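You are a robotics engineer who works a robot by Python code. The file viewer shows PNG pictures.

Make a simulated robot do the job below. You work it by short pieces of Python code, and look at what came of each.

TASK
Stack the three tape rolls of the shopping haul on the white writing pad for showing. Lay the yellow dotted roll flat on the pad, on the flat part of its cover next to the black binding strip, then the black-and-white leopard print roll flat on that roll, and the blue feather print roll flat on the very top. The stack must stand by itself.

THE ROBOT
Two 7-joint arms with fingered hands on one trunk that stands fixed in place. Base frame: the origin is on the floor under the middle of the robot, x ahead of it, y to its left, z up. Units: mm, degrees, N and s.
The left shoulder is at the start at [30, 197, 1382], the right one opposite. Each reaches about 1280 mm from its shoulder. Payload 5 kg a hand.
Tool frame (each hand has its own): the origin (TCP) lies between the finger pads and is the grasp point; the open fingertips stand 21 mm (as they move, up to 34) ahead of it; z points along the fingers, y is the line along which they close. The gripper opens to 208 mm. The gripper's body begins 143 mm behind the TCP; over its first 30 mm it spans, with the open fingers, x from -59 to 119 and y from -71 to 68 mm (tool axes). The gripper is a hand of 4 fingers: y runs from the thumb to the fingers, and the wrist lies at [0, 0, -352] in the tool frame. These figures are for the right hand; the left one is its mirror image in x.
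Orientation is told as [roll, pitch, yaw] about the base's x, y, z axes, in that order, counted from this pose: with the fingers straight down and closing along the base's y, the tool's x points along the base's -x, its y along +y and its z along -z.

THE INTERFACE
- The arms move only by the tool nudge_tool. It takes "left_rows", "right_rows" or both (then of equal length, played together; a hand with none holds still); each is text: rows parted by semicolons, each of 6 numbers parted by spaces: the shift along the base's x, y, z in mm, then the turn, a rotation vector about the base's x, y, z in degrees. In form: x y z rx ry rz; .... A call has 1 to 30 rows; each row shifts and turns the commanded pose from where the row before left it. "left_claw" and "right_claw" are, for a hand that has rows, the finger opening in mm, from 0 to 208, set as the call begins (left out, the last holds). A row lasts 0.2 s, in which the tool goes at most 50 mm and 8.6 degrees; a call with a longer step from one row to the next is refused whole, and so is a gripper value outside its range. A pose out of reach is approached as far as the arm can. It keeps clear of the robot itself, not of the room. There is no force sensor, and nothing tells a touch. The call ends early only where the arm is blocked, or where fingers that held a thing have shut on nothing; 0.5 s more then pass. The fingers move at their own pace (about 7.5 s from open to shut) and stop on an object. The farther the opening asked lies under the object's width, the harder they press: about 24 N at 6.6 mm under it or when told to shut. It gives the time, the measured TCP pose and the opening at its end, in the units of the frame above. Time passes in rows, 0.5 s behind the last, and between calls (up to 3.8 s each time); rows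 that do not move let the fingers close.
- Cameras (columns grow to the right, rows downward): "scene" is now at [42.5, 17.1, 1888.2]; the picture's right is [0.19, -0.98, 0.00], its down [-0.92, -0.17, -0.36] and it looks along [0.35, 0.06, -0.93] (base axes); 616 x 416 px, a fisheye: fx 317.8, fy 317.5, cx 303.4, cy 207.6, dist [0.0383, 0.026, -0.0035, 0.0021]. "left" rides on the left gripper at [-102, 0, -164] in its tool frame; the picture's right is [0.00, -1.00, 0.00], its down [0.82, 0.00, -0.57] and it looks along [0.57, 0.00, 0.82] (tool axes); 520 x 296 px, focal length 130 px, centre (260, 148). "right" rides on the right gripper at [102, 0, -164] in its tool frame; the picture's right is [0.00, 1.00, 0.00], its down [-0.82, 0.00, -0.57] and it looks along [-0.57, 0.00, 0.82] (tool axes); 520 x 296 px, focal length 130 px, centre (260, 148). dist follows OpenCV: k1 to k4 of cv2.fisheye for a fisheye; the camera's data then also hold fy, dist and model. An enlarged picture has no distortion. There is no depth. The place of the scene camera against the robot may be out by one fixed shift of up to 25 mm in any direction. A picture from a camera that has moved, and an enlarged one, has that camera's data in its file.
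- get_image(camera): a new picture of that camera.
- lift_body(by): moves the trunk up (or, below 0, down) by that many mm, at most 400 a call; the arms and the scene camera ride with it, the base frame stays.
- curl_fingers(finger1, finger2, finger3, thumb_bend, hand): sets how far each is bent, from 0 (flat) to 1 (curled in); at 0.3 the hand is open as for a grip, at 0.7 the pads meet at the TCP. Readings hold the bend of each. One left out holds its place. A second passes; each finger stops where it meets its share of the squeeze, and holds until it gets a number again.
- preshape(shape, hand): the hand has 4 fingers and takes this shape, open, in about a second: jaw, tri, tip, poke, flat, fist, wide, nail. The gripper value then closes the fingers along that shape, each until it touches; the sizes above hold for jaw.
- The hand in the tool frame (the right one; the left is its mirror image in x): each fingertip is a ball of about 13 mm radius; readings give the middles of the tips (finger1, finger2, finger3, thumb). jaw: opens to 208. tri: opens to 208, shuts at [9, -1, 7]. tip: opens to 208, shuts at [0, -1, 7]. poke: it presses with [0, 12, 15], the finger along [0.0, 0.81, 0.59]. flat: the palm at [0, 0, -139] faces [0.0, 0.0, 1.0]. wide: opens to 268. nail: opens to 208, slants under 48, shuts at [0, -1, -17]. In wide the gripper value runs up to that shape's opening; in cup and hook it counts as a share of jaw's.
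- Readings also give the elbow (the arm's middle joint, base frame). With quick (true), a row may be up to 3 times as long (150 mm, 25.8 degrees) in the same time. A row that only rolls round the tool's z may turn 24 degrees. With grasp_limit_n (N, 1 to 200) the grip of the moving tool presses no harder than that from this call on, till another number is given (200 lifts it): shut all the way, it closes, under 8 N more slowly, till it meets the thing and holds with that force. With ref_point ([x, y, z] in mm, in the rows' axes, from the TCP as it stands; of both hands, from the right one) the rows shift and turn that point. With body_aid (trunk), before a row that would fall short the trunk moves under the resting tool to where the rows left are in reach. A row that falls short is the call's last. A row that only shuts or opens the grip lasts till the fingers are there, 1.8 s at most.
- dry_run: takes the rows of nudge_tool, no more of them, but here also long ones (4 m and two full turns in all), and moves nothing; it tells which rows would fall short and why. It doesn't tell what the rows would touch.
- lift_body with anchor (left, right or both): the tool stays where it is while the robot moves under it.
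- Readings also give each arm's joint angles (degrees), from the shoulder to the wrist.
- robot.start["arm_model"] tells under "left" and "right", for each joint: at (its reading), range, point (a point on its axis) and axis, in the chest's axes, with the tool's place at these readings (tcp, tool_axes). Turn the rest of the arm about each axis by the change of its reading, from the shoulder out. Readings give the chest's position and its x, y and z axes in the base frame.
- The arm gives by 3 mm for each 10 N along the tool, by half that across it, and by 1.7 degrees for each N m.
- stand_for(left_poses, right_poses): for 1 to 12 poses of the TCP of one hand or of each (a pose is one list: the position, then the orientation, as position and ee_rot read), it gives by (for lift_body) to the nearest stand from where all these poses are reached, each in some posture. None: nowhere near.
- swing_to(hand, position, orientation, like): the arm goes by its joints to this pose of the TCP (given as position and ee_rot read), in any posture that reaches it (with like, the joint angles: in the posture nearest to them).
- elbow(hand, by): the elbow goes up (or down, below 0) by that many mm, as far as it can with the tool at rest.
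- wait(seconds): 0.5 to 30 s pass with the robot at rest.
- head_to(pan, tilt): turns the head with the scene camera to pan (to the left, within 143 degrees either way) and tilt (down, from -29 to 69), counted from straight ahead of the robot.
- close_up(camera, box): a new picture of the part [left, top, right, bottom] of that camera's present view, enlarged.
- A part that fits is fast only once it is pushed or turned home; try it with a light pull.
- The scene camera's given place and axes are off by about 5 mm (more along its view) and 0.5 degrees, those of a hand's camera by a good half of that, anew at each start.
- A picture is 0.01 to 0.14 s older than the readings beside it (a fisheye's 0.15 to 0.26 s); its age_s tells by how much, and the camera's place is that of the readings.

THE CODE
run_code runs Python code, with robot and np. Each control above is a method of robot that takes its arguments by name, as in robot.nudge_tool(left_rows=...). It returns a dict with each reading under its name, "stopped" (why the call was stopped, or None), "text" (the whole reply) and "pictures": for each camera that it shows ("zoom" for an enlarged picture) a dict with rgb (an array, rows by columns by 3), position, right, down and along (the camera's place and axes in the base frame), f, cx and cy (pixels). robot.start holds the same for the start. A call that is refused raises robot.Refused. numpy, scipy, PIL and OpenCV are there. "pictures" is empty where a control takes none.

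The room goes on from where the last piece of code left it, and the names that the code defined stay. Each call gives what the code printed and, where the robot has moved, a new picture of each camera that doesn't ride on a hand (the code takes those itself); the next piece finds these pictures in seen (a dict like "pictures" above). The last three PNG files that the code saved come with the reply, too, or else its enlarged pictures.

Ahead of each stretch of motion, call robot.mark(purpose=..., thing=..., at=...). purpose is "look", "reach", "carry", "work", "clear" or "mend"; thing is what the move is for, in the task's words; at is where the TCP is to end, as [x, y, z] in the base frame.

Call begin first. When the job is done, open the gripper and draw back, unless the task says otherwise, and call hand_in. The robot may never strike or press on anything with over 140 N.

Request:
begin()

```text
The code runs in /workdir/runs/start0.
t: 0.0
left_position: [491.9, 618.0, 982.2]
left_ee_rot: [-0.1, 0.0, -0.1]
left_opening: 208.0
left_shape: jaw
left_bend: [0.3, 0.3, 0.3, 0.3]
left_fingertips: [[-37.9, 116.3, 8.4], [0.7, 117.1, 8.8], [37.3, 117.3, 8.3], [0.0, -120.1, 6.2]]
left_joint angles: [25.8, 31.4, -20.6, 106.3, -8.1, 30.3, 54.2]
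left_elbow: [279.3, 457.3, 1698.9]
right_position: [640.9, 119.9, 1013.7]
right_ee_rot: [0.0, 0.1, 0.0]
right_opening: 207.9
right_shape: jaw
right_bend: [0.3, 0.3, 0.3, 0.3]
right_fingertips: [[36.7, 116.2, 8.3], [0.3, 116.7, 9.5], [-36.6, 116.0, 9.6], [0.3, -118.3, 6.5]]
right_joint angles: [-23.2, 54.5, 3.3, 95.5, -31.1, 43.2, -39.4]
right_elbow: [411.7, -123.0, 1663.8]
trunk travel left (down, up): [-234.0, 256.0]
chest position: [5.8, 2.7, 1380.7]
chest axes: [[1.0, 0.0, -0.0038], [0.0, 1.0, -0.0025], [0.0038, 0.0025, 1.0]]
head pan, tilt: [10.7, 68.8]
at 0 s; pictures: scene
```

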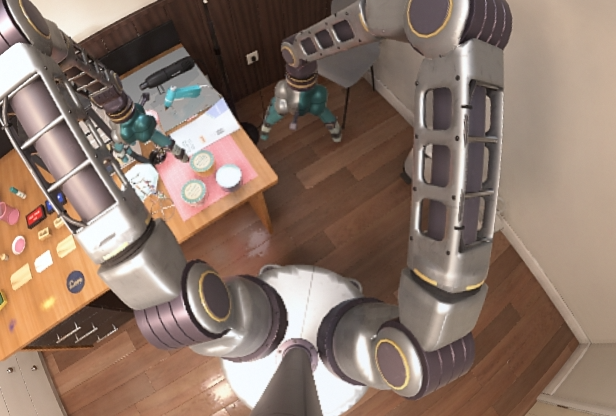

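```python
from PIL import Image
import cv2, json
print(robot.start.keys())
print({k:v for k,v in robot.start['pictures']['scene'].items() if k!='rgb'})
print(robot.start['arm_model'])
def sv(p,name,s=1):
    im=Image.fromarray(p['rgb'])
    if s!=1: im=im.resize((int(im.width*s),int(im.height*s)),Image.LANCZOS)
    im.save(name)
def info(p): return {k:v for k,v in p.items() if k!='rgb'}
r=robot.close_up(camera='scene',box=[100,50,290,240]); z1=r['pictures']['zoom']; sv(z1,'z1.png'); print(info(z1), z1['rgb'].shape)
r=robot.close_up(camera='scene',box=[0,150,190,340]); z2=r['pictures']['zoom']; sv(z2,'z2.png')
r=robot.get_image(camera='left'); L0=r['pictures']['left']; sv(L0,'l.png',2); print(info(L0))
```

```text
dict_keys(['stopped', 'text', 't', 'left_position', 'left_ee_rot', 'left_opening', 'left_shape', 'left_bend', 'left_fingertips', 'left_joint angles', 'left_elbow', 'right_position', 'right_ee_rot', 'right_opening', 'right_shape', 'right_bend', 'right_fingertips', 'right_joint angles', 'right_elbow', 'trunk travel left (down, up)', 'chest position', 'chest axes', 'head pan, tilt', 'pictures', 'arm_model'])
{'position': array([  42.5,   17.1, 1888.2]), 'right': array([ 0.1857, -0.9826,  0.0018]), 'down': array([-0.9172, -0.174 , -0.3584]), 'along': array([ 0.3525,  0.0649, -0.9335]), 'f': 317.8, 'cx': 303.4, 'cy': 207.6, 'fy': 317.5, 'dist': array([ 0.0383,  0.026 , -0.0035,  0.0021]), 'model': 'fisheye', 'age_s': 0.218}
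{'left': {'at': [25.82, 31.41, -20.56, 106.33, -8.14, 30.27, 54.24], 'range': [[-129.0, 129.0], [-84.0, 118.0], [-147.0, 147.0], [2.0, 147.0], [-164.0, 164.0], [-115.0, 115.0], [-172.0, 172.0]], 'point': [[25.4, 132.8, -165.1], [24.8, 193.4, 2.3], [91.7, 265.7, 106.6], [272.4, 454.3, 320.7], [357.2, 522.8, 221.0], [481.8, 612.4, -37.2], [482.3, 612.6, -107.2]], 'axis': [[-0.0036, 0.3405, 0.9402], [-0.4344, 0.8464, -0.3082], [-0.4663, -0.5041, -0.727], [-0.6774, 0.732, -0.073], [-0.4149, -0.2982, 0.8596], [-0.5845, 0.8114, -0.0007], [-0.0068, -0.0041, 1.0]], 'slides': [False, False, False, False, False, False, False], 'tcp': [484.2, 613.8, -389.3], 'tool_axes': [[-1.0, -0.0002, -0.0068], [-0.0002, 1.0, 0.0041], [0.0068, 0.0041, -1.0]]}, 'right': {'at': [-23.21, 54.54, 3.27, 95.46, -31.11, 43.19, -39.37], 'range': [[-129.0, 129.0], [-84.0, 118.0], [-147.0, 147.0], [2.0, 147.0], [-164.0, 164.0], [-115.0, 115.0], [-172.0, 172.0]], 'point': [[25.4, -138.9, -165.7], [24.8, -200.4, 1.3], [131.8, -185.9, 95.8], [403.8, -128.6, 287.5], [499.9, -46.8, 210.7], [631.7, 113.0, -6.7], [632.2, 113.2, -76.7]], 'axis': [[0.0036, 0.3453, -0.9385], [-0.3954, 0.8625, 0.3158], [0.7461, 0.101, 0.6581], [-0.4252, 0.8329, 0.3542], [0.439, 0.5321, -0.724], [-0.773, 0.6344, -0.0025], [0.0066, 0.0041, -1.0]], 'slides': [False, False, False, False, False, False, False], 'tcp': [634.1, 114.4, -358.9], 'tool_axes': [[-1.0, 0.0001, -0.0066], [0.0, 1.0, 0.0041], [0.0066, 0.0041, -1.0]]}}
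{'position': array([  42.5,   17.1, 1888.2]), 'right': array([ 0.1857, -0.9826,  0.0018]), 'down': array([-0.9172, -0.174 , -0.3584]), 'along': array([ 0.3525,  0.0649, -0.9335]), 'f': 826.1, 'cx': 650.9, 'cy': 512.3, 'age_s': 0.218} (616, 616, 3)
{'position': array([ 595.5,  619.1, 1146.7]), 'right': array([ 0.0042, -1.    ,  0.0017]), 'down': array([-0.82  , -0.0025,  0.5723]), 'along': array([-0.5723, -0.0037, -0.82  ]), 'f': 129.7, 'cx': 260.0, 'cy': 148.0, 'age_s': 0.108}
at 0 s; pictures: z1.png, z2.png, l.png
```

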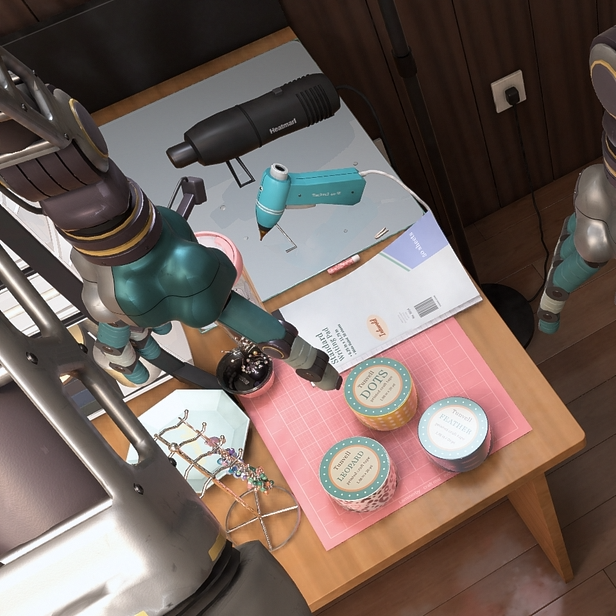

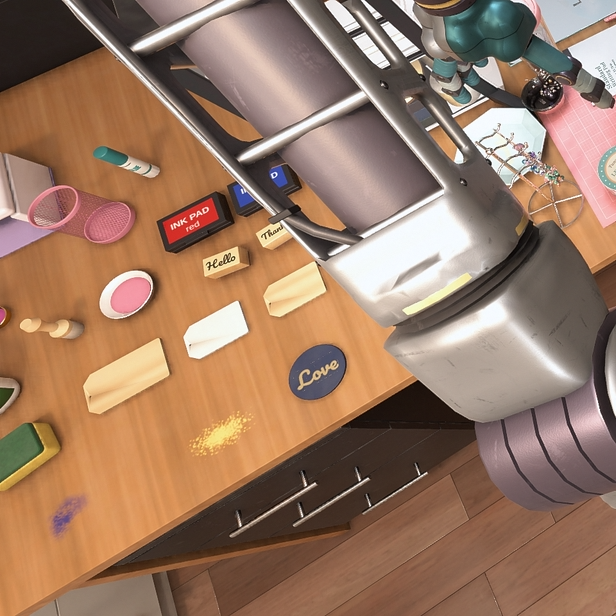

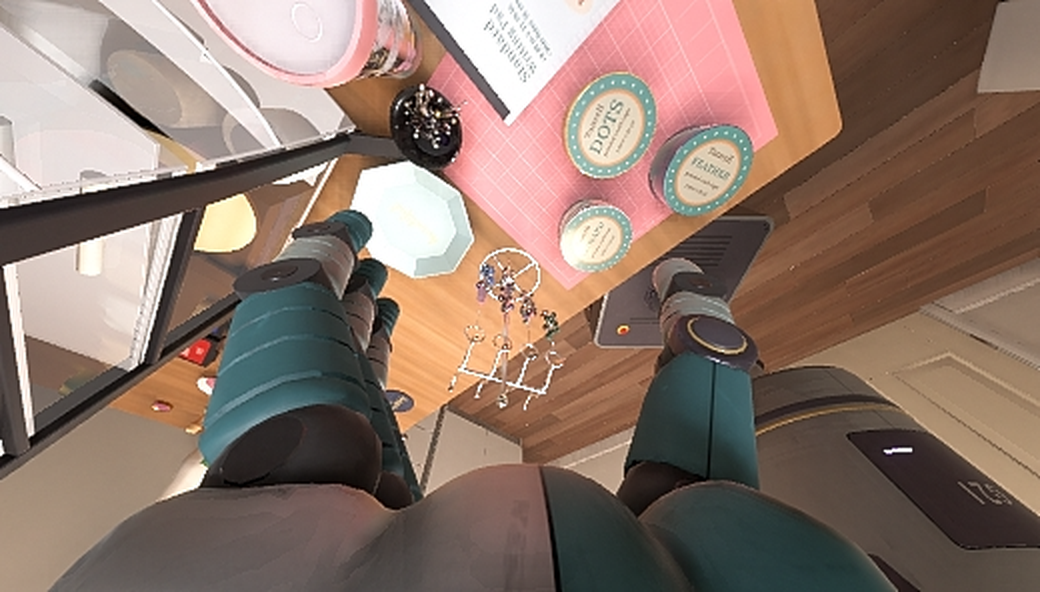

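```python
r=robot.close_up(camera='scene',box=[160,120,260,220]); z3=r['pictures']['zoom']; sv(z3,'z3.png',1.6); print(info(z3), z3['rgb'].shape)
r=robot.close_up(camera='left',box=[180,0,400,150]); zl=r['pictures']['zoom']; sv(zl,'zl.png',2); print(info(zl), zl['rgb'].shape)
r=robot.get_image(camera='right'); R0=r['pictures']['right']; sv(R0,'r.png',2); print(info(R0))
```

```text
{'position': array([  42.5,   17.1, 1888.2]), 'right': array([ 0.1857, -0.9826,  0.0018]), 'down': array([-0.9172, -0.174 , -0.3584]), 'along': array([ 0.3525,  0.0649, -0.9335]), 'f': 1740.9, 'cx': 854.6, 'cy': 533.0, 'age_s': 0.218} (616, 616, 3)
{'position': array([ 595.5,  619.1, 1146.7]), 'right': array([ 0.0042, -1.    ,  0.0017]), 'down': array([-0.82  , -0.0025,  0.5723]), 'along': array([-0.5723, -0.0037, -0.82  ]), 'f': 255.9, 'cx': 200.8, 'cy': 292.1, 'age_s': 0.108} (296, 520, 3)
{'position': array([ 541.1,  120.6, 1178.1]), 'right': array([ 0.0046,  1.    , -0.0019]), 'down': array([ 0.8212, -0.0026,  0.5707]), 'along': array([ 0.5707, -0.0042, -0.8212]), 'f': 129.7, 'cx': 260.0, 'cy': 148.0, 'age_s': 0.115}
at 0 s; pictures: z3.png, zl.png, r.png
```

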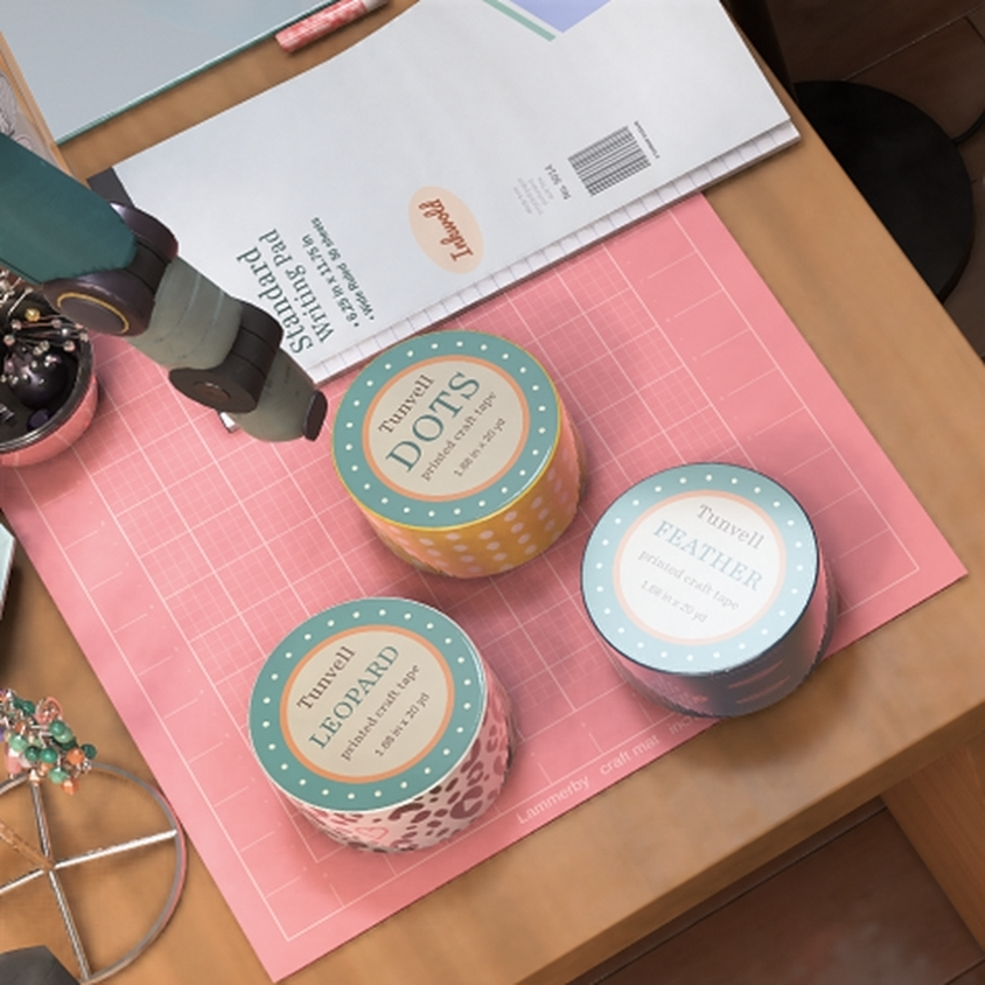

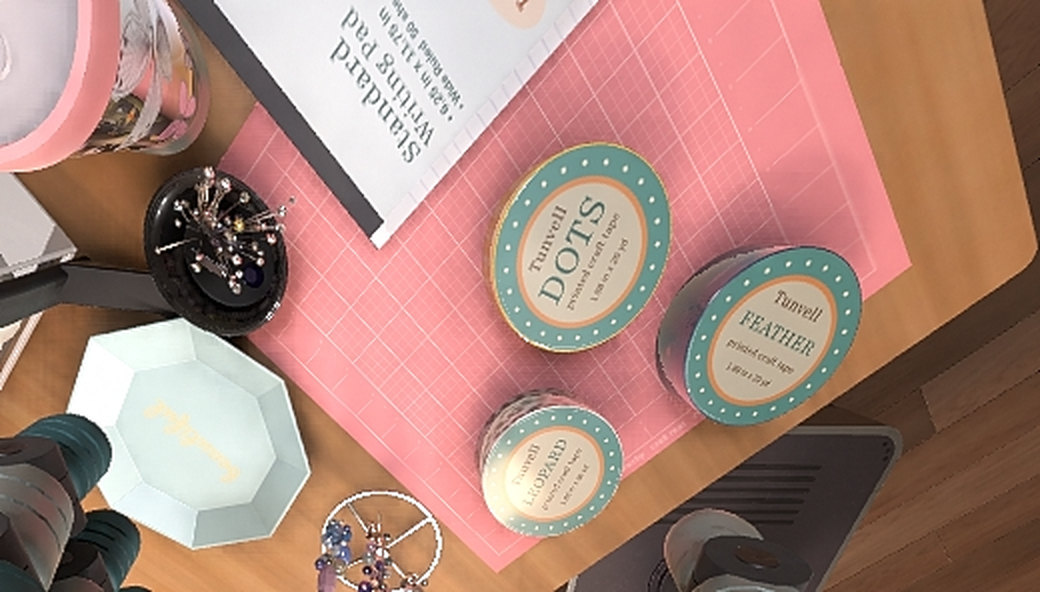

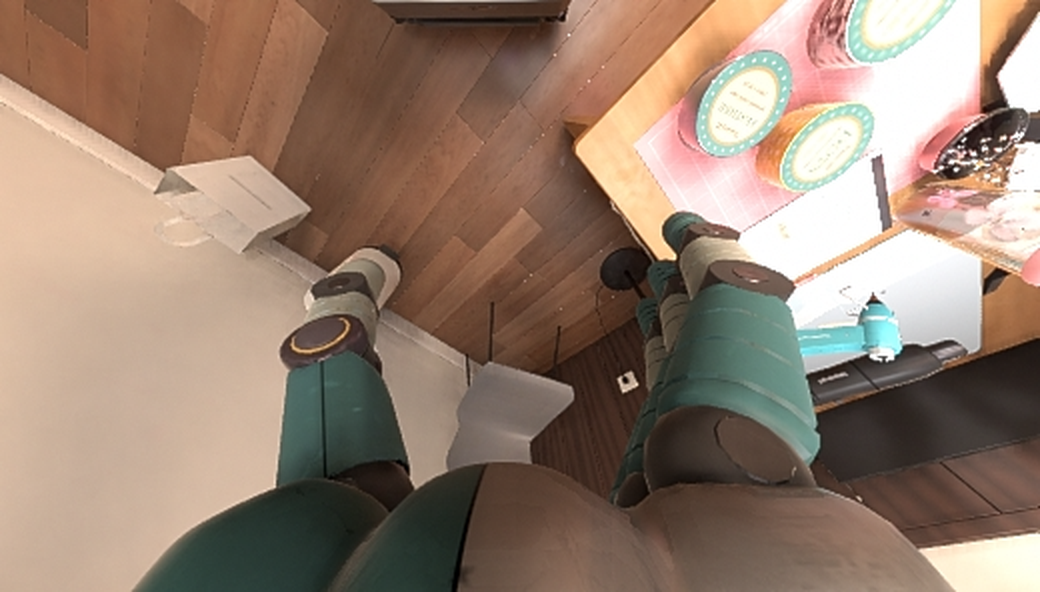

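```python
def ray(p,u,v):
    x=(u-p['cx'])/p['f']; y=(v-p['cy'])/p.get('fy',p['f'])
    if p.get('model')=='fisheye':
        K=np.array([[p['f'],0,p['cx']],[0,p['fy'],p['cy']],[0,0,1]])
        x,y=cv2.fisheye.undistortPoints(np.array([[[u,v]]],float),K,np.array(p['dist']))[0,0]
    d=np.array(p['right'])*x+np.array(p['down'])*y+np.array(p['along'])
    return np.array(p['position'],float),d/np.linalg.norm(d)
def tri(*rs):
    A=np.zeros((3,3));b=np.zeros(3)
    for o,d in rs:
        M=np.eye(3)-np.outer(d,d);A+=M;b+=M@o
    X=np.linalg.solve(A,b)
    return X.round(1),[round(float(np.linalg.norm(np.cross(X-o,d))),1) for o,d in rs]
def onz(p,u,v,z):
    o,d=ray(p,u,v); return o+d*(z-o[2])/d[2]
def proj(p,X):
    X=np.atleast_2d(X)-np.array(p['position'])
    c=np.stack([X@p['right'],X@p['down'],X@p['along']],1)
    if p.get('model')=='fisheye':
        K=np.array([[p['f'],0,p['cx']],[0,p['fy'],p['cy']],[0,0,1]])
        return cv2.fisheye.distortPoints((c[:,:2]/c[:,2:])[None],K,np.array(p['dist']))[0]
    return np.stack([c[:,0]/c[:,2]*p['f']+p['cx'],c[:,1]/c[:,2]*p['f']+p['cy']],1)
S=lambda u,v: ray(z3,u/1.6,v/1.6)
Lc=lambda u,v: ray(zl,u/2,v/2)
Rc=lambda u,v: ray(R0,u/2,v/2)
print('dots',tri(S(445,429),Lc(580,250),Rc(826,147)))
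print('leo',tri(S(368,704),Lc(553,471)))
print('fea',tri(S(700,567),Lc(773,338),Rc(745,105)))
print('mat corner',tri(S(966,574),Lc(911,265),Rc(635,144)))
print('mat corner2',tri(S(275,981),Lc(498,572)))
print('pad corner',tri(S(229,431),Lc(379,248)))
r=robot.close_up(camera='right',box=[310,0,520,150]); zr=r['pictures']['zoom']; sv(zr,'zr.png',2); print(info(zr), zr['rgb'].shape)
r=robot.close_up(camera='scene',box=[150,80,250,180]); z4=r['pictures']['zoom']; sv(z4,'z4.png',1.6); print(info(z4))
r=robot.close_up(camera='scene',box=[100,120,200,220]); z5=r['pictures']['zoom']; sv(z5,'z5.png',1.6); print(info(z5))
```

```text
dots (array([579.1, 522.4, 795.1]), [12.0, 8.7, 7.7])
leo (array([446.5, 516.7, 802. ]), [9.5, 9.5])
fea (array([534.1, 393. , 798.3]), [10.8, 7.8, 7.0])
mat corner (array([573.7, 290.2, 754. ]), [10.4, 4.4, 7.6])
mat corner2 (array([330.2, 535.7, 756.2]), [9.1, 9.1])
pad corner (array([578.3, 638.7, 766.9]), [9.0, 9.0])
{'position': array([ 541.1,  120.6, 1178.1]), 'right': array([ 0.0046,  1.    , -0.0019]), 'down': array([ 0.8212, -0.0026,  0.5707]), 'along': array([ 0.5707, -0.0042, -0.8212]), 'f': 255.9, 'cx': 6.9, 'cy': 292.1, 'age_s': 0.115} (296, 520, 3)
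{'position': array([  42.5,   17.1, 1888.2]), 'right': array([ 0.1857, -0.9826,  0.0018]), 'down': array([-0.9172, -0.174 , -0.3584]), 'along': array([ 0.3525,  0.0649, -0.9335]), 'f': 1641.4, 'cx': 894.5, 'cy': 752.6, 'age_s': 0.218}
{'position': array([  42.5,   17.1, 1888.2]), 'right': array([ 0.1857, -0.9826,  0.0018]), 'down': array([-0.9172, -0.174 , -0.3584]), 'along': array([ 0.3525,  0.0649, -0.9335]), 'f': 1508.5, 'cx': 1122.6, 'cy': 516.4, 'age_s': 0.218}
at 0 s; pictures: zr.png, z4.png, z5.png
```

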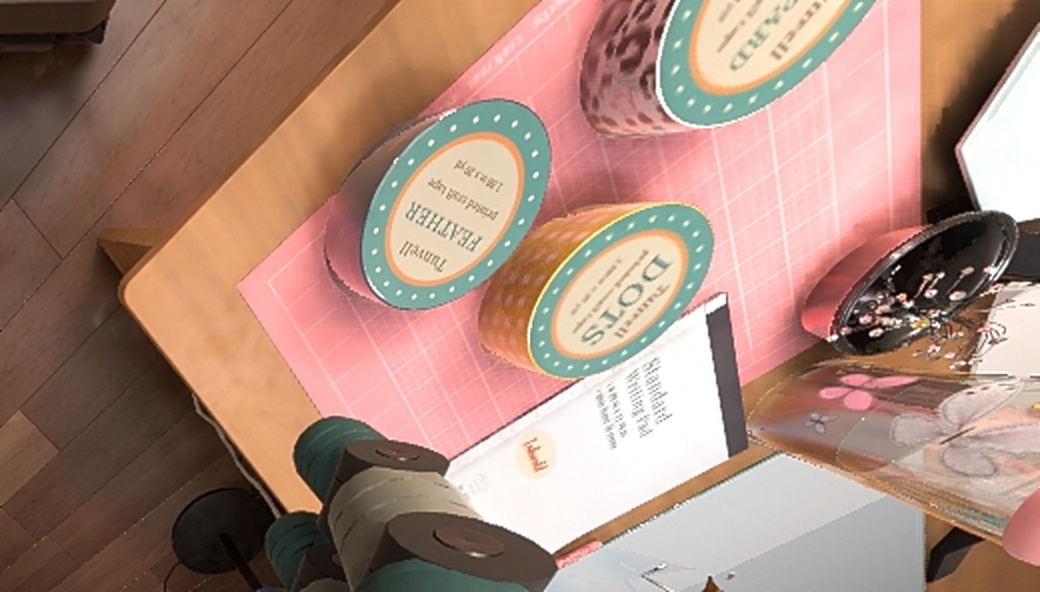

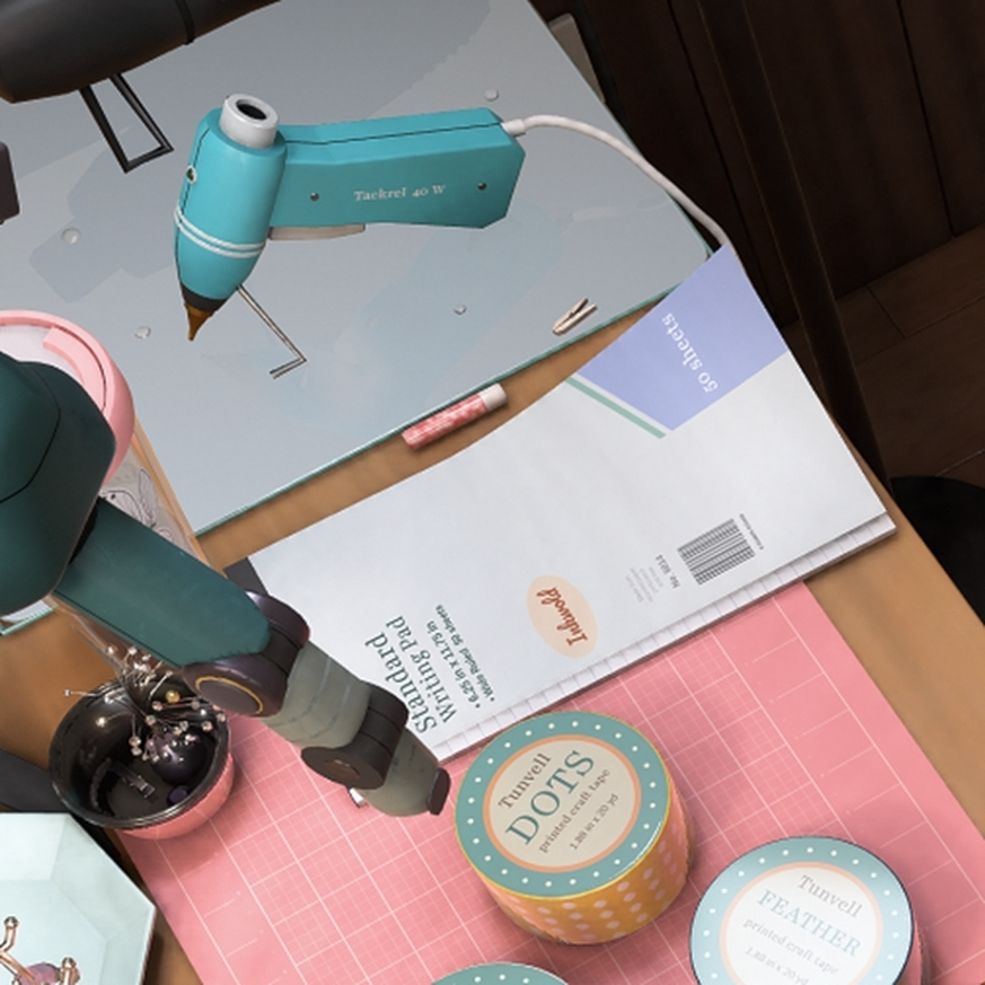

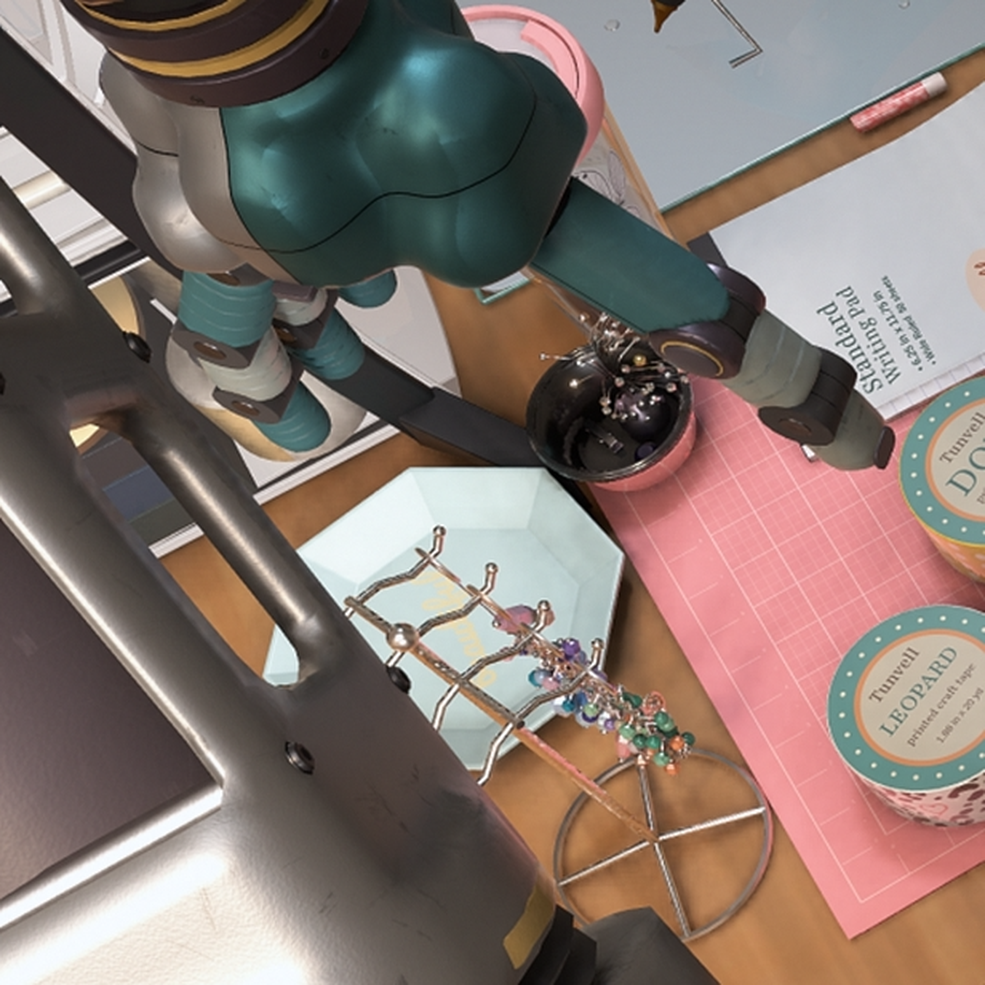

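```python
print('hand only: dots',tri(Lc(580,250),Rc(826,147)),'fea',tri(Lc(773,338),Rc(745,105)),'mat',tri(Lc(911,265),Rc(635,144)))
S0=robot.start['pictures']['scene']
def zoom_at(cam,full,X,R):
    th=np.linspace(0,2*np.pi,24)
    P=np.array(X)+R*np.stack([np.cos(th),np.sin(th),0*th],1)
    uv=proj(full,P); h,w=full['rgb'].shape[:2]
    b=[max(0,uv[:,0].min()),max(0,uv[:,1].min()),min(w,uv[:,0].max()),min(h,uv[:,1].max())]
    return robot.close_up(camera=cam,box=[int(round(x)) for x in b])['pictures']['zoom']
C={'dots':[579,522,797],'leo':[446,517,800],'fea':[534,393,798]}
Z={}
for n,X in C.items():
    for cam,full in (('scene',S0),('left',L0),('right',R0)):
        Z[n,cam]=zoom_at(cam,full,X,75)
rows=[]
for cam in ('left','right'):
    rows.append(np.hstack([Z[n,cam]['rgb'] for n in C]))
print([Z[k]['rgb'].shape for k in Z])
Image.fromarray(np.vstack(rows)).save('m.png')
```

```text
hand only: dots (array([580.6, 515.2, 791.7]), [4.4, 4.4]) fea (array([535.7, 385.9, 796.1]), [3.8, 3.8]) mat (array([575.7, 283.3, 750.9]), [0.7, 0.7])
[(616, 616, 3), (296, 520, 3), (296, 520, 3), (616, 616, 3), (296, 520, 3), (296, 520, 3), (616, 616, 3), (296, 520, 3), (296, 520, 3)]
at 0 s; pictures: m.png
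```

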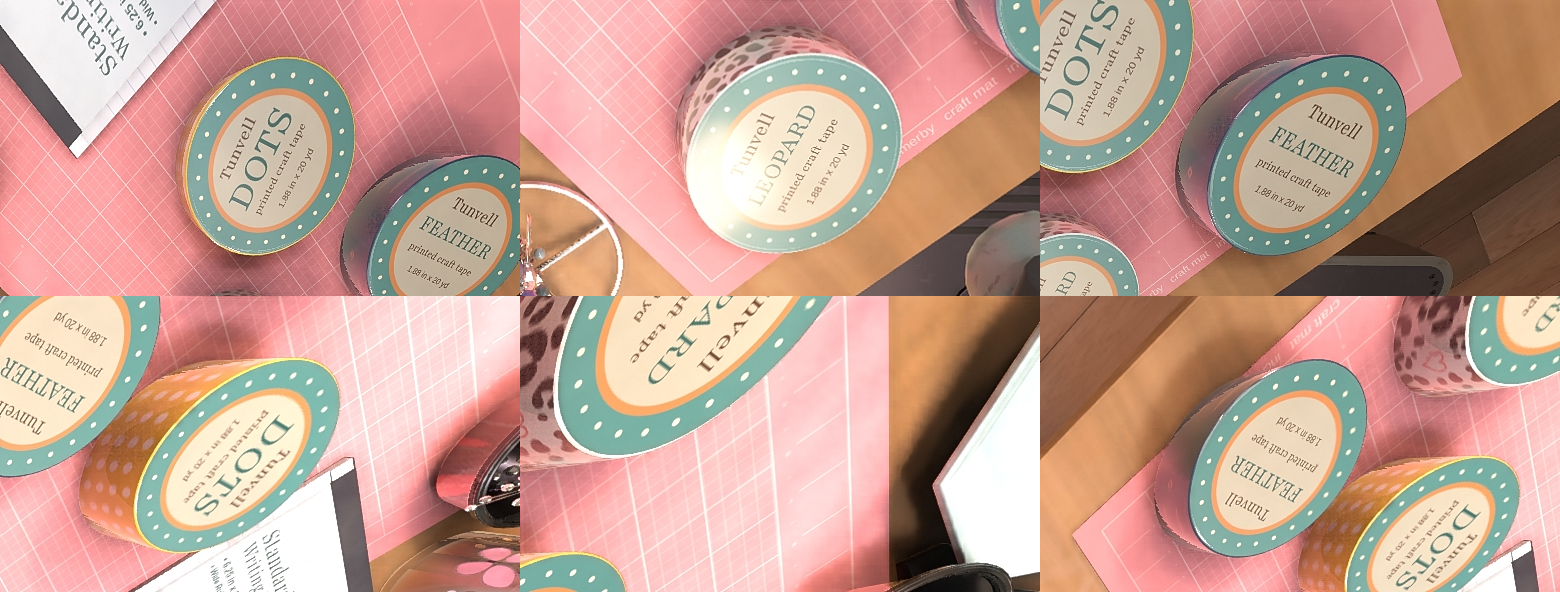

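```python
from scipy.optimize import least_squares
from scipy.spatial.transform import Rotation as Rot
from scipy.ndimage import map_coordinates, gaussian_filter1d
def ortho(p,z,x0,x1,y0,y1,res=0.5):
    xs=np.arange(x1,x0,-res); ys=np.arange(y1,y0,-res)
    Xg,Yg=np.meshgrid(xs,ys,indexing='ij')
    uv=proj(p,np.stack([Xg.ravel(),Yg.ravel(),np.full(Xg.size,z)],1)).astype(np.float32)
    return cv2.remap(p['rgb'],uv[:,0].reshape(Xg.shape)-0.5,uv[:,1].reshape(Xg.shape)-0.5,cv2.INTER_LINEAR)
def ring_pts(p,c,r0=22,r1=50):
    # edge orange -> teal going outward
    c=np.array(c,float)
    for it in range(3):
        out=[];W=[]
        for th in np.linspace(0,2*np.pi,72,endpoint=False):
            rr=np.arange(r0,r1,0.1)
            P=c+rr[:,None]*np.array([np.cos(th),np.sin(th),0])
            uv=proj(p,P); h,w=p['rgb'].shape[:2]
            ok=(uv[:,0]>2)&(uv[:,0]<w-2)&(uv[:,1]>2)&(uv[:,1]<h-2)
            im=p['rgb'].astype(float); s=map_coordinates(im[...,0]-im[...,1],[uv[:,1]-.5,uv[:,0]-.5],order=1,mode='nearest')
            g=gaussian_filter1d(s,6,order=1); g[~ok]=0
            i=g.argmin()
            if g[i]<-0.8 and 10<i<len(rr)-16 and s[i+15]<0 and ok[i+15]: out.append(uv[i]);W.append(P[i])
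        W=np.array(W);out=np.array(out)
        f=least_squares(lambda q:np.hypot(W[:,0]-q[0],W[:,1]-q[1])-q[2],[c[0],c[1],36],loss='cauchy',f_scale=.5)
        c[:2]=f.x[:2]; r0,r1=f.x[2]-6,f.x[2]+6
    k=np.abs(f.fun)<1.0
    return out[k],f.x
RP={}
for (n,cam),p in Z.items():
    try:
        RP[n,cam],q=ring_pts(p,C[n],15,55); print(n,cam,len(RP[n,cam]),q.round(1))
    except Exception as e: print(n,cam,e)
```

```text
dots scene 72 [577.3 533.9  37.1]
dots left 72 [581.4 514.9  36.9]
dots right 72 [580.4 512.9  36.9]
leo scene 72 [441. 525.  37.]
leo left 55 [448.4 509.2  36.5]
leo right 35 [446.9 502.9  36.7]
fea scene 56 [531.1 403.8  37.8]
fea left 72 [535.9 387.   37.5]
fea right 72 [535.5 383.7  37.5]
at 0 s; pictures: none, as the robot has not moved
```

```python
def corr(p,dp,dr):
    q=dict(p); Rm=Rot.from_rotvec(np.radians(dr)).as_matrix()
    q['position']=np.array(p['position'])+dp
    for k in ('right','down','along'): q[k]=Rm@np.array(p[k])
    return q
def onzN(p,uv,z):
    d=np.outer((uv[:,0]-p['cx'])/p['f'],p['right'])+np.outer((uv[:,1]-p['cy'])/p['f'],p['down'])+p['along']
    return p['position']+d*((z-p['position'][2])/d[:,2])[:,None]
cams=['scene','left','right']; names=list(C)
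def res(x):
    out=[]
    for (n,cam),uv in RP.items():
        i=cams.index(cam); j=names.index(n)
        p=corr(Z[n,cam],x[i*6:i*6+3],x[i*6+3:i*6+6])
        W=onzN(p,uv,x[27]); c=x[18+3*j:21+3*j]
        out+=list((np.hypot(W[:,0]-c[0],W[:,1]-c[1])-c[2])/0.6)
    out+=list(x[0:3]/15)+list(x[3:6]/.4)+list(x[6:9]/2)+list(x[9:12]/.25)+list(x[12:15]/2)+list(x[15:18]/.25)
    return np.array(out)
x0=np.r_[np.zeros(18),581,514,37,447,506,37,535,385,37,797]
f=least_squares(res,x0); xb=f.x; print(xb[:18].reshape(3,6).round(2),xb[18:].round(1)); print(np.sqrt(np.diag(np.linalg.inv(f.jac.T@f.jac)))[18:].round(1))
cs=lambda p:corr(p,xb[0:3],xb[3:6]); cl=lambda p:corr(p,xb[6:9],xb[9:12]); cr=lambda p:corr(p,xb[12:15],xb[15:18])
ZT=xb[27]
def grid(im,x0,x1,y0,y1,res,step=50):
    im=im.copy()
    for x in range(int(np.ceil(x0/step)*step),int(x1)+1,step):
        v=int((x1-x)/res); cv2.line(im,(0,v),(im.shape[1],v),(255,255,0),1); cv2.putText(im,str(x),(2,v-2),0,.45,(0,0,255),1)
    for y in range(int(np.ceil(y0/step)*step),int(y1)+1,step):
        u=int((y1-y)/res); cv2.line(im,(u,0),(u,im.shape[0]),(255,255,0),1); cv2.putText(im,str(y),(u+2,12),0,.45,(0,0,255),1)
    return im
B=(300,950,250,900)
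Image.fromarray(grid(ortho(cs(z1),ZT-42,*B,res=.65),*B,.65)).save('o1.png')
Image.fromarray(grid(ortho(cl(L0),ZT-42,*B,res=.65),*B,.65)).save('o2.png')
B2=(380,660,310,590)
Image.fromarray(grid(ortho(cs(z3),ZT,*B2,res=.3),*B2,.3,20)).save('o3.png')
```

```text
[[  7.83 -12.86   0.32  -0.25   0.17  -0.08]
 [  0.22  -0.02  -0.43   0.08  -0.02   0.15]
 [ -0.36   0.25   0.43  -0.07  -0.11  -0.12]] [582.  514.9  37.1 447.1 507.9  37.  536.4 385.7  37.8 794.8]
[1.6 1.7 0.2 1.7 1.7 0.2 1.6 1.5 0.2 2.7]
at 0 s; pictures: o1.png, o2.png, o3.png
```

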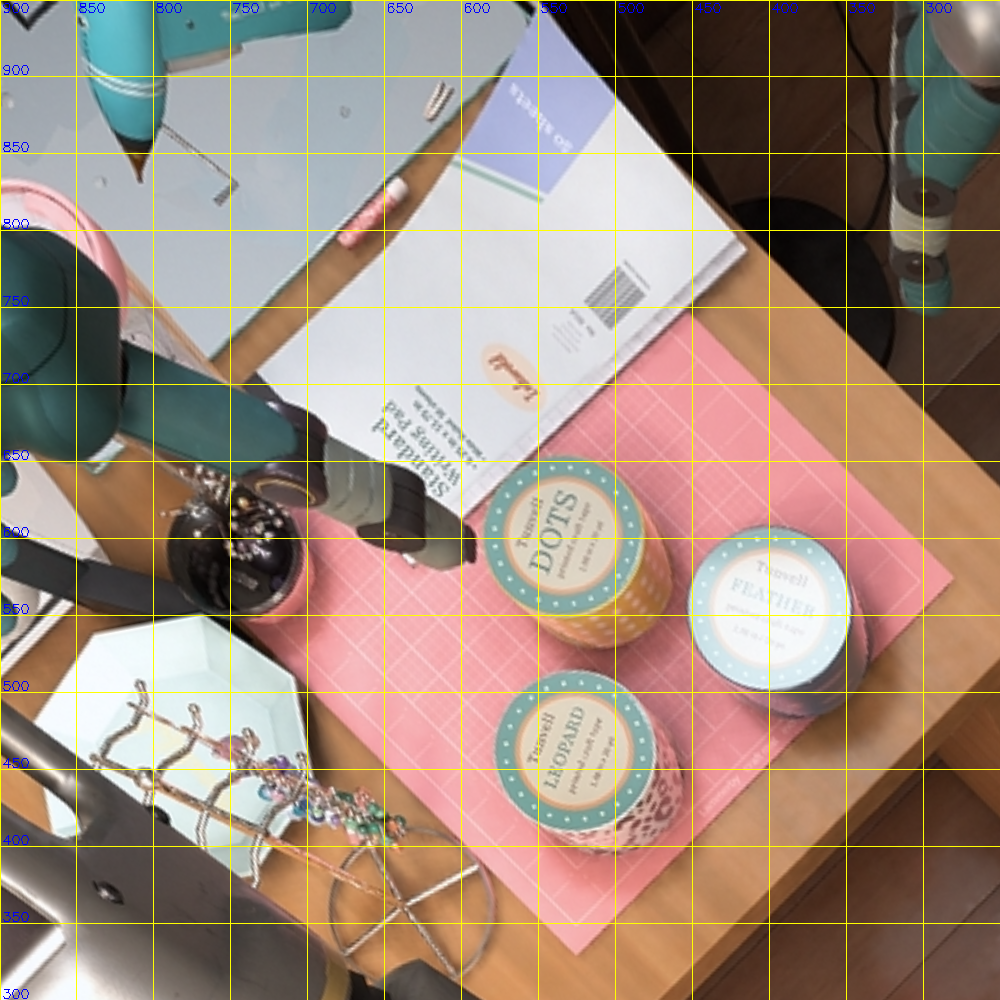

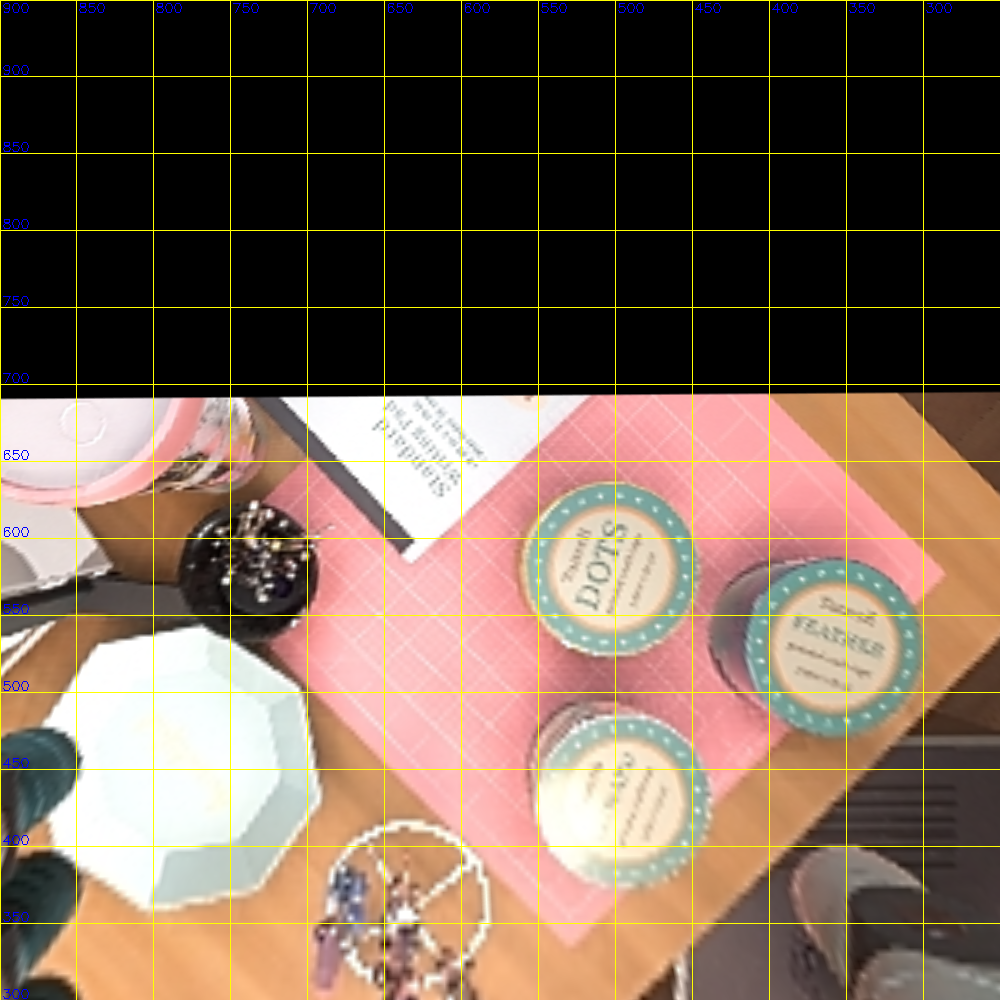

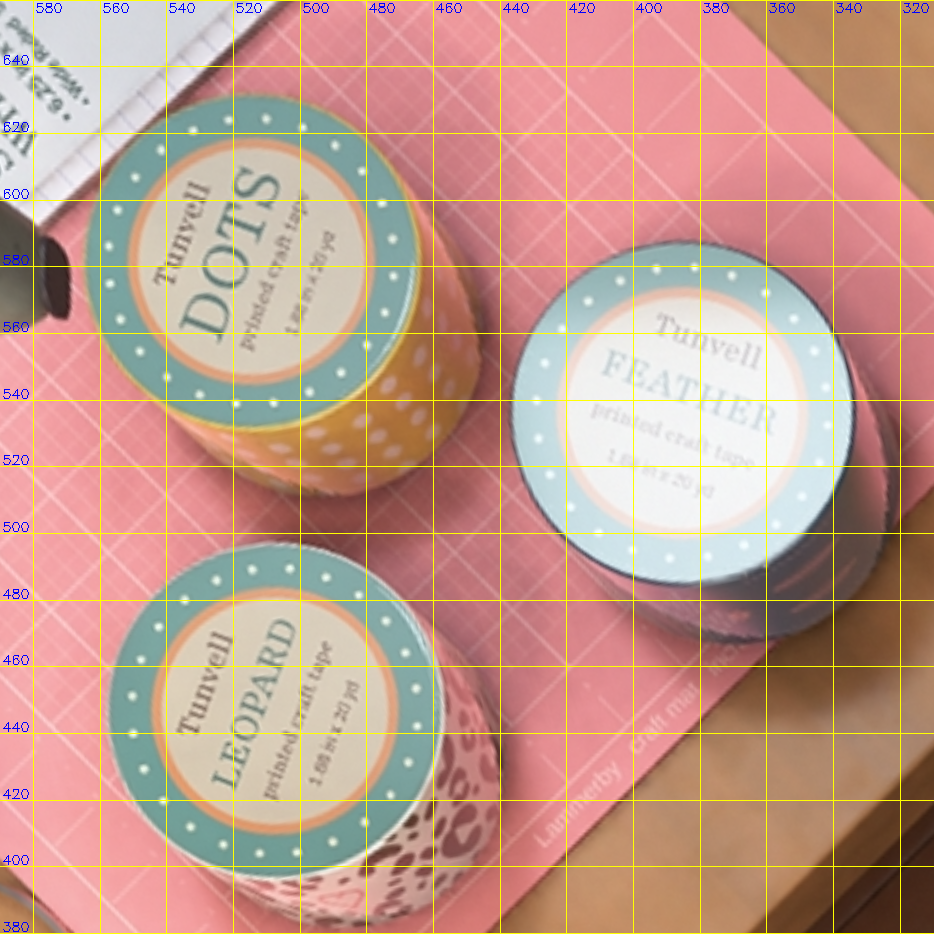

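```python
S3=lambda u,v: ray(cs(z3),u/1.6,v/1.6); S4=lambda u,v: ray(cs(z4),u/1.6,v/1.6); S5=lambda u,v: ray(cs(z5),u/1.6,v/1.6)
Lz=lambda u,v: ray(cl(zl),u/2,v/2); Lf=lambda u,v: ray(cl(L0),u/2,v/2); Rz=lambda u,v: ray(cr(zr),u/2,v/2)
print('mat corner',tri(S3(966,574),Lz(911,265),Rz(237,286)))
print('mat corner2',tri(S3(275,981),Lz(498,572)))
print('pad corner',tri(S3(229,431),Lz(379,248),Rz(726,292)))
print('pad strip far inner corner',tri(S4(248,557),Rz(729,458)))
print('pad strip far outer corner',tri(S4(224,570),Rz(748,448)))
print('logo',tri(S4(562,615),Rz(534,456)))
print('S of Standard',tri(S3(301,346),Lz(409,153)))
print('stand ball',tri(S5(401,637),Lf(503,401)))
print('stand base',tri(S5(656,838),Lz(381,552)))
print('stand hook',tri(S5(598,645),Lf(554,343)), tri(S5(484,780),Lf(526,408)))
for nm,uv in dict(near=(895,530),farblue=(727,243),strip=(248,557),so=(224,570),c=(358,806),edge1=(440,467),edge2=(520,420),cov1=(440,745),cov2=(885,513)).items():
    print(nm,onz(cs(z4),uv[0]/1.6,uv[1]/1.6,755).round(1))
r=robot.close_up(camera='left',box=[80,0,260,100]); a=r['pictures']['zoom']; sv(a,'a.png',2); zj=a
r=robot.close_up(camera='left',box=[200,110,320,215]); a=r['pictures']['zoom']; sv(a,'b.png',2); zs=a
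r=robot.close_up(camera='right',box=[400,50,520,190]); a=r['pictures']['zoom']; sv(a,'c.png',2); zrj=a
```

```text
mat corner (array([577.1, 282. , 747.6]), [0.6, 0.5, 0.1])
mat corner2 (array([332. , 527.6, 747.9]), [0.5, 0.5])
pad corner (array([583.3, 633.5, 751.9]), [1.1, 1.3, 1.1])
pad strip far inner corner (array([707.9, 732.8, 754.3]), [0.4, 0.4])
pad strip far outer corner (array([699.1, 742.8, 753.4]), [0.1, 0.1])
logo (array([706. , 567.2, 752. ]), [0.4, 0.4])
S of Standard (array([631.9, 614.7, 751.4]), [0.2, 0.2])
stand ball (array([360.4, 635. , 993.5]), [0.6, 0.6])
stand base (array([360.6, 635. , 758.9]), [0.8, 0.8])
stand hook (array([390.5, 583. , 944.4]), [3.0, 3.0]) (array([313.5, 604.1, 967. ]), [7.1, 7.1])
near [785.4 414.4 755. ]
farblue [945.  549.1 755. ]
strip [707.9 732.5 755. ]
so [698.2 741.8 755. ]
c [581.2 631.  755. ]
edge1 [778.7 654.3 755. ]
edge2 [814.5 622.8 755. ]
cov1 [621.4 602.5 755. ]
cov2 [794.5 422.1 755. ]
at 0 s; pictures: a.png, b.png, c.png
```

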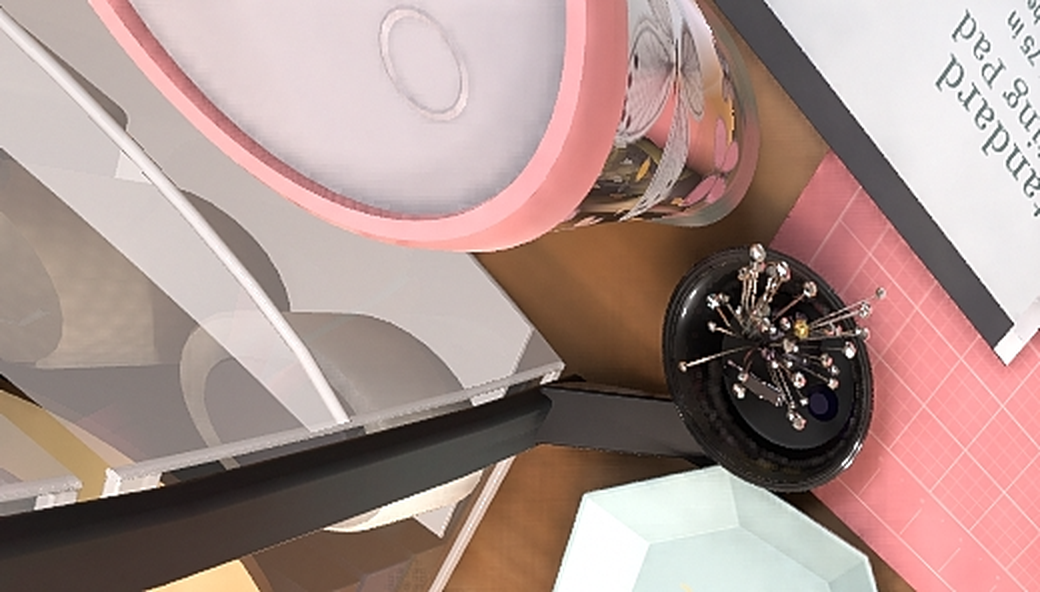

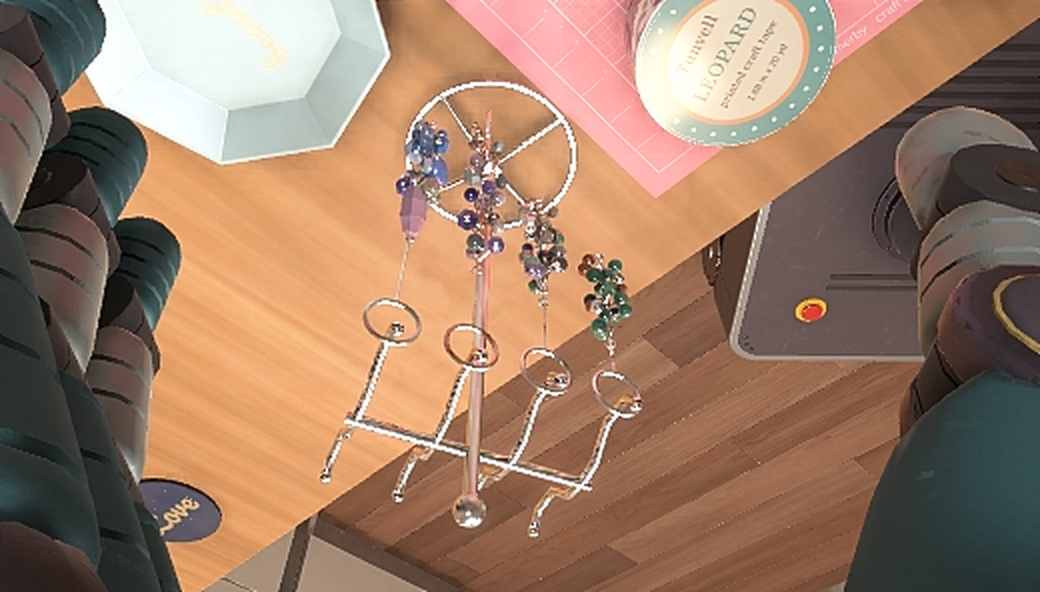

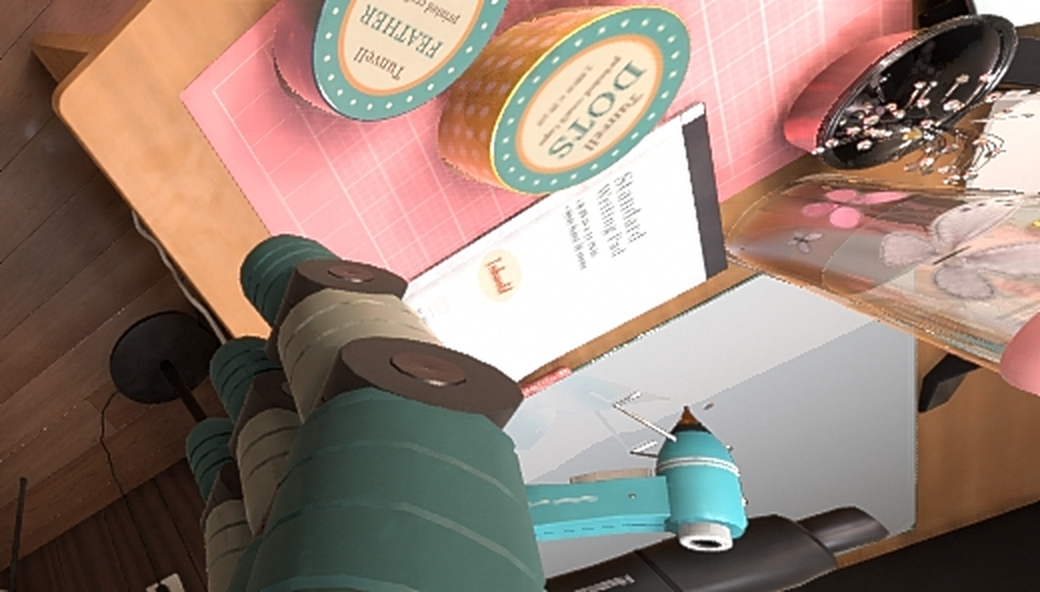

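```python
obs=[(cl(zj),np.array([(92,2),(130,70),(200,148),(280,208),(380,243),(460,251)])/2),(cs(z5),np.array([(470,8),(520,8),(565,35),(595,80),(603,115)])/1.6)]
def rs(q):
    o=[]
    for p,uv in obs:
        W=onzN(p,uv,q[2]); o+=list(np.hypot(W[:,0]-q[0],W[:,1]-q[1])-q[3])
    return o
f=least_squares(rs,[670,780,900,50]); print('lid',f.x.round(1),np.round(f.fun,1))
print('lid ctr', onz(cl(zj),423/2,62/2,f.x[2]))
print('jar base', [onz(cl(zj),u/2,v/2,748).round() for u,v in [(760,140),(735,210),(700,226),(735,50)]])
Lj=lambda u,v: ray(cl(zj),u/2,v/2); Ls=lambda u,v: ray(cl(zs),u/2,v/2)
print('gold pin',tri(Lj(801,328),S5(640,360)),'left pin',tri(Lj(683,367),S5(543,357)))
for a,b in [((635,405),(598,645)),((558,381),(545,607)),((479,356),(491,569)),((398,328),(439,532)),((533,530),(484,780))]:
    print('hook',tri(Ls(*a),S5(*b)))
a=np.array([583.3,633.5]);b=np.array([699.1,742.8]); u=(b-a)/np.linalg.norm(b-a); v=np.array([u[1],-u[0]]); print(u,v,np.linalg.norm(b-a))
mid=(a+b)/2
for d in (70,75,80,85): print(d,mid+v*d)
```

```text
lid [671.7 777.8 897.8  60.3] [-2.7  0.2  1.2  1.  -1.   0.   2.1  1.4 -3.2 -2.1  3. ]
lid ctr [646.32099657 762.82894134 897.81229365]
jar base [array([656., 728., 748.]), array([636., 743., 748.]), array([630., 758., 748.]), array([681., 733., 748.])]
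gold pin (array([596.6, 707.4, 806.9]), [0.2, 0.2]) left pin (array([584.4, 750.7, 816. ]), [0.1, 0.1])
hook (array([382.4, 574.5, 963.7]), [0.4, 0.4])
hook (array([395.1, 603.3, 963.4]), [0.7, 0.7])
hook (array([407.8, 631.8, 963.8]), [0.4, 0.4])
hook (array([420.5, 659.7, 963.6]), [0.2, 0.2])
hook (array([313.5, 605.1, 966.7]), [7.8, 7.8])
[0.72722211 0.68640222] [ 0.68640222 -0.72722211] 159.2360825943668
70 [689.24815514 637.24445229]
75 [692.68016622 633.60834174]
80 [696.1121773  629.97223119]
85 [699.54418838 626.33612064]
at 0 s; pictures: none, as the robot has not moved
```

```python
P={'dots':np.array([582,514.9]),'leo':np.array([447.1,507.9]),'fea':np.array([536.4,385.7])}
T=np.array([693.5,637.0])
way=[(491.9,618,982.2,0),(*P['dots'],860,-53),(*P['dots'],785,-53),(*P['dots'],820,-53),(*T,820,-75),(*T,790,-75),(*T,860,-75),(*P['leo'],860,-45),(*P['leo'],785,-45),(*T,870,-75),(*T,838,-75),(*T,905,-75),(*P['fea'],860,-90),(*P['fea'],785,-90),(*T,920,-75),(*T,885,-75),(*T,1000,-75)]
d=np.diff(np.array(way),axis=0)
rows=';'.join(f'{a:.1f} {b:.1f} {c:.1f} 0 0 {e:.1f}' for a,b,c,e in d)
print(robot.dry_run(left_rows=rows)['text'])
```

```text
every row is in reach
left fingertips at the last pose, as now bent (base frame): [[815.0, 631.0, 994.0], [805.0, 667.0, 994.0], [796.0, 703.0, 994.0], [576.0, 606.0, 996.0]]
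at 0 s; pictures: scene
```

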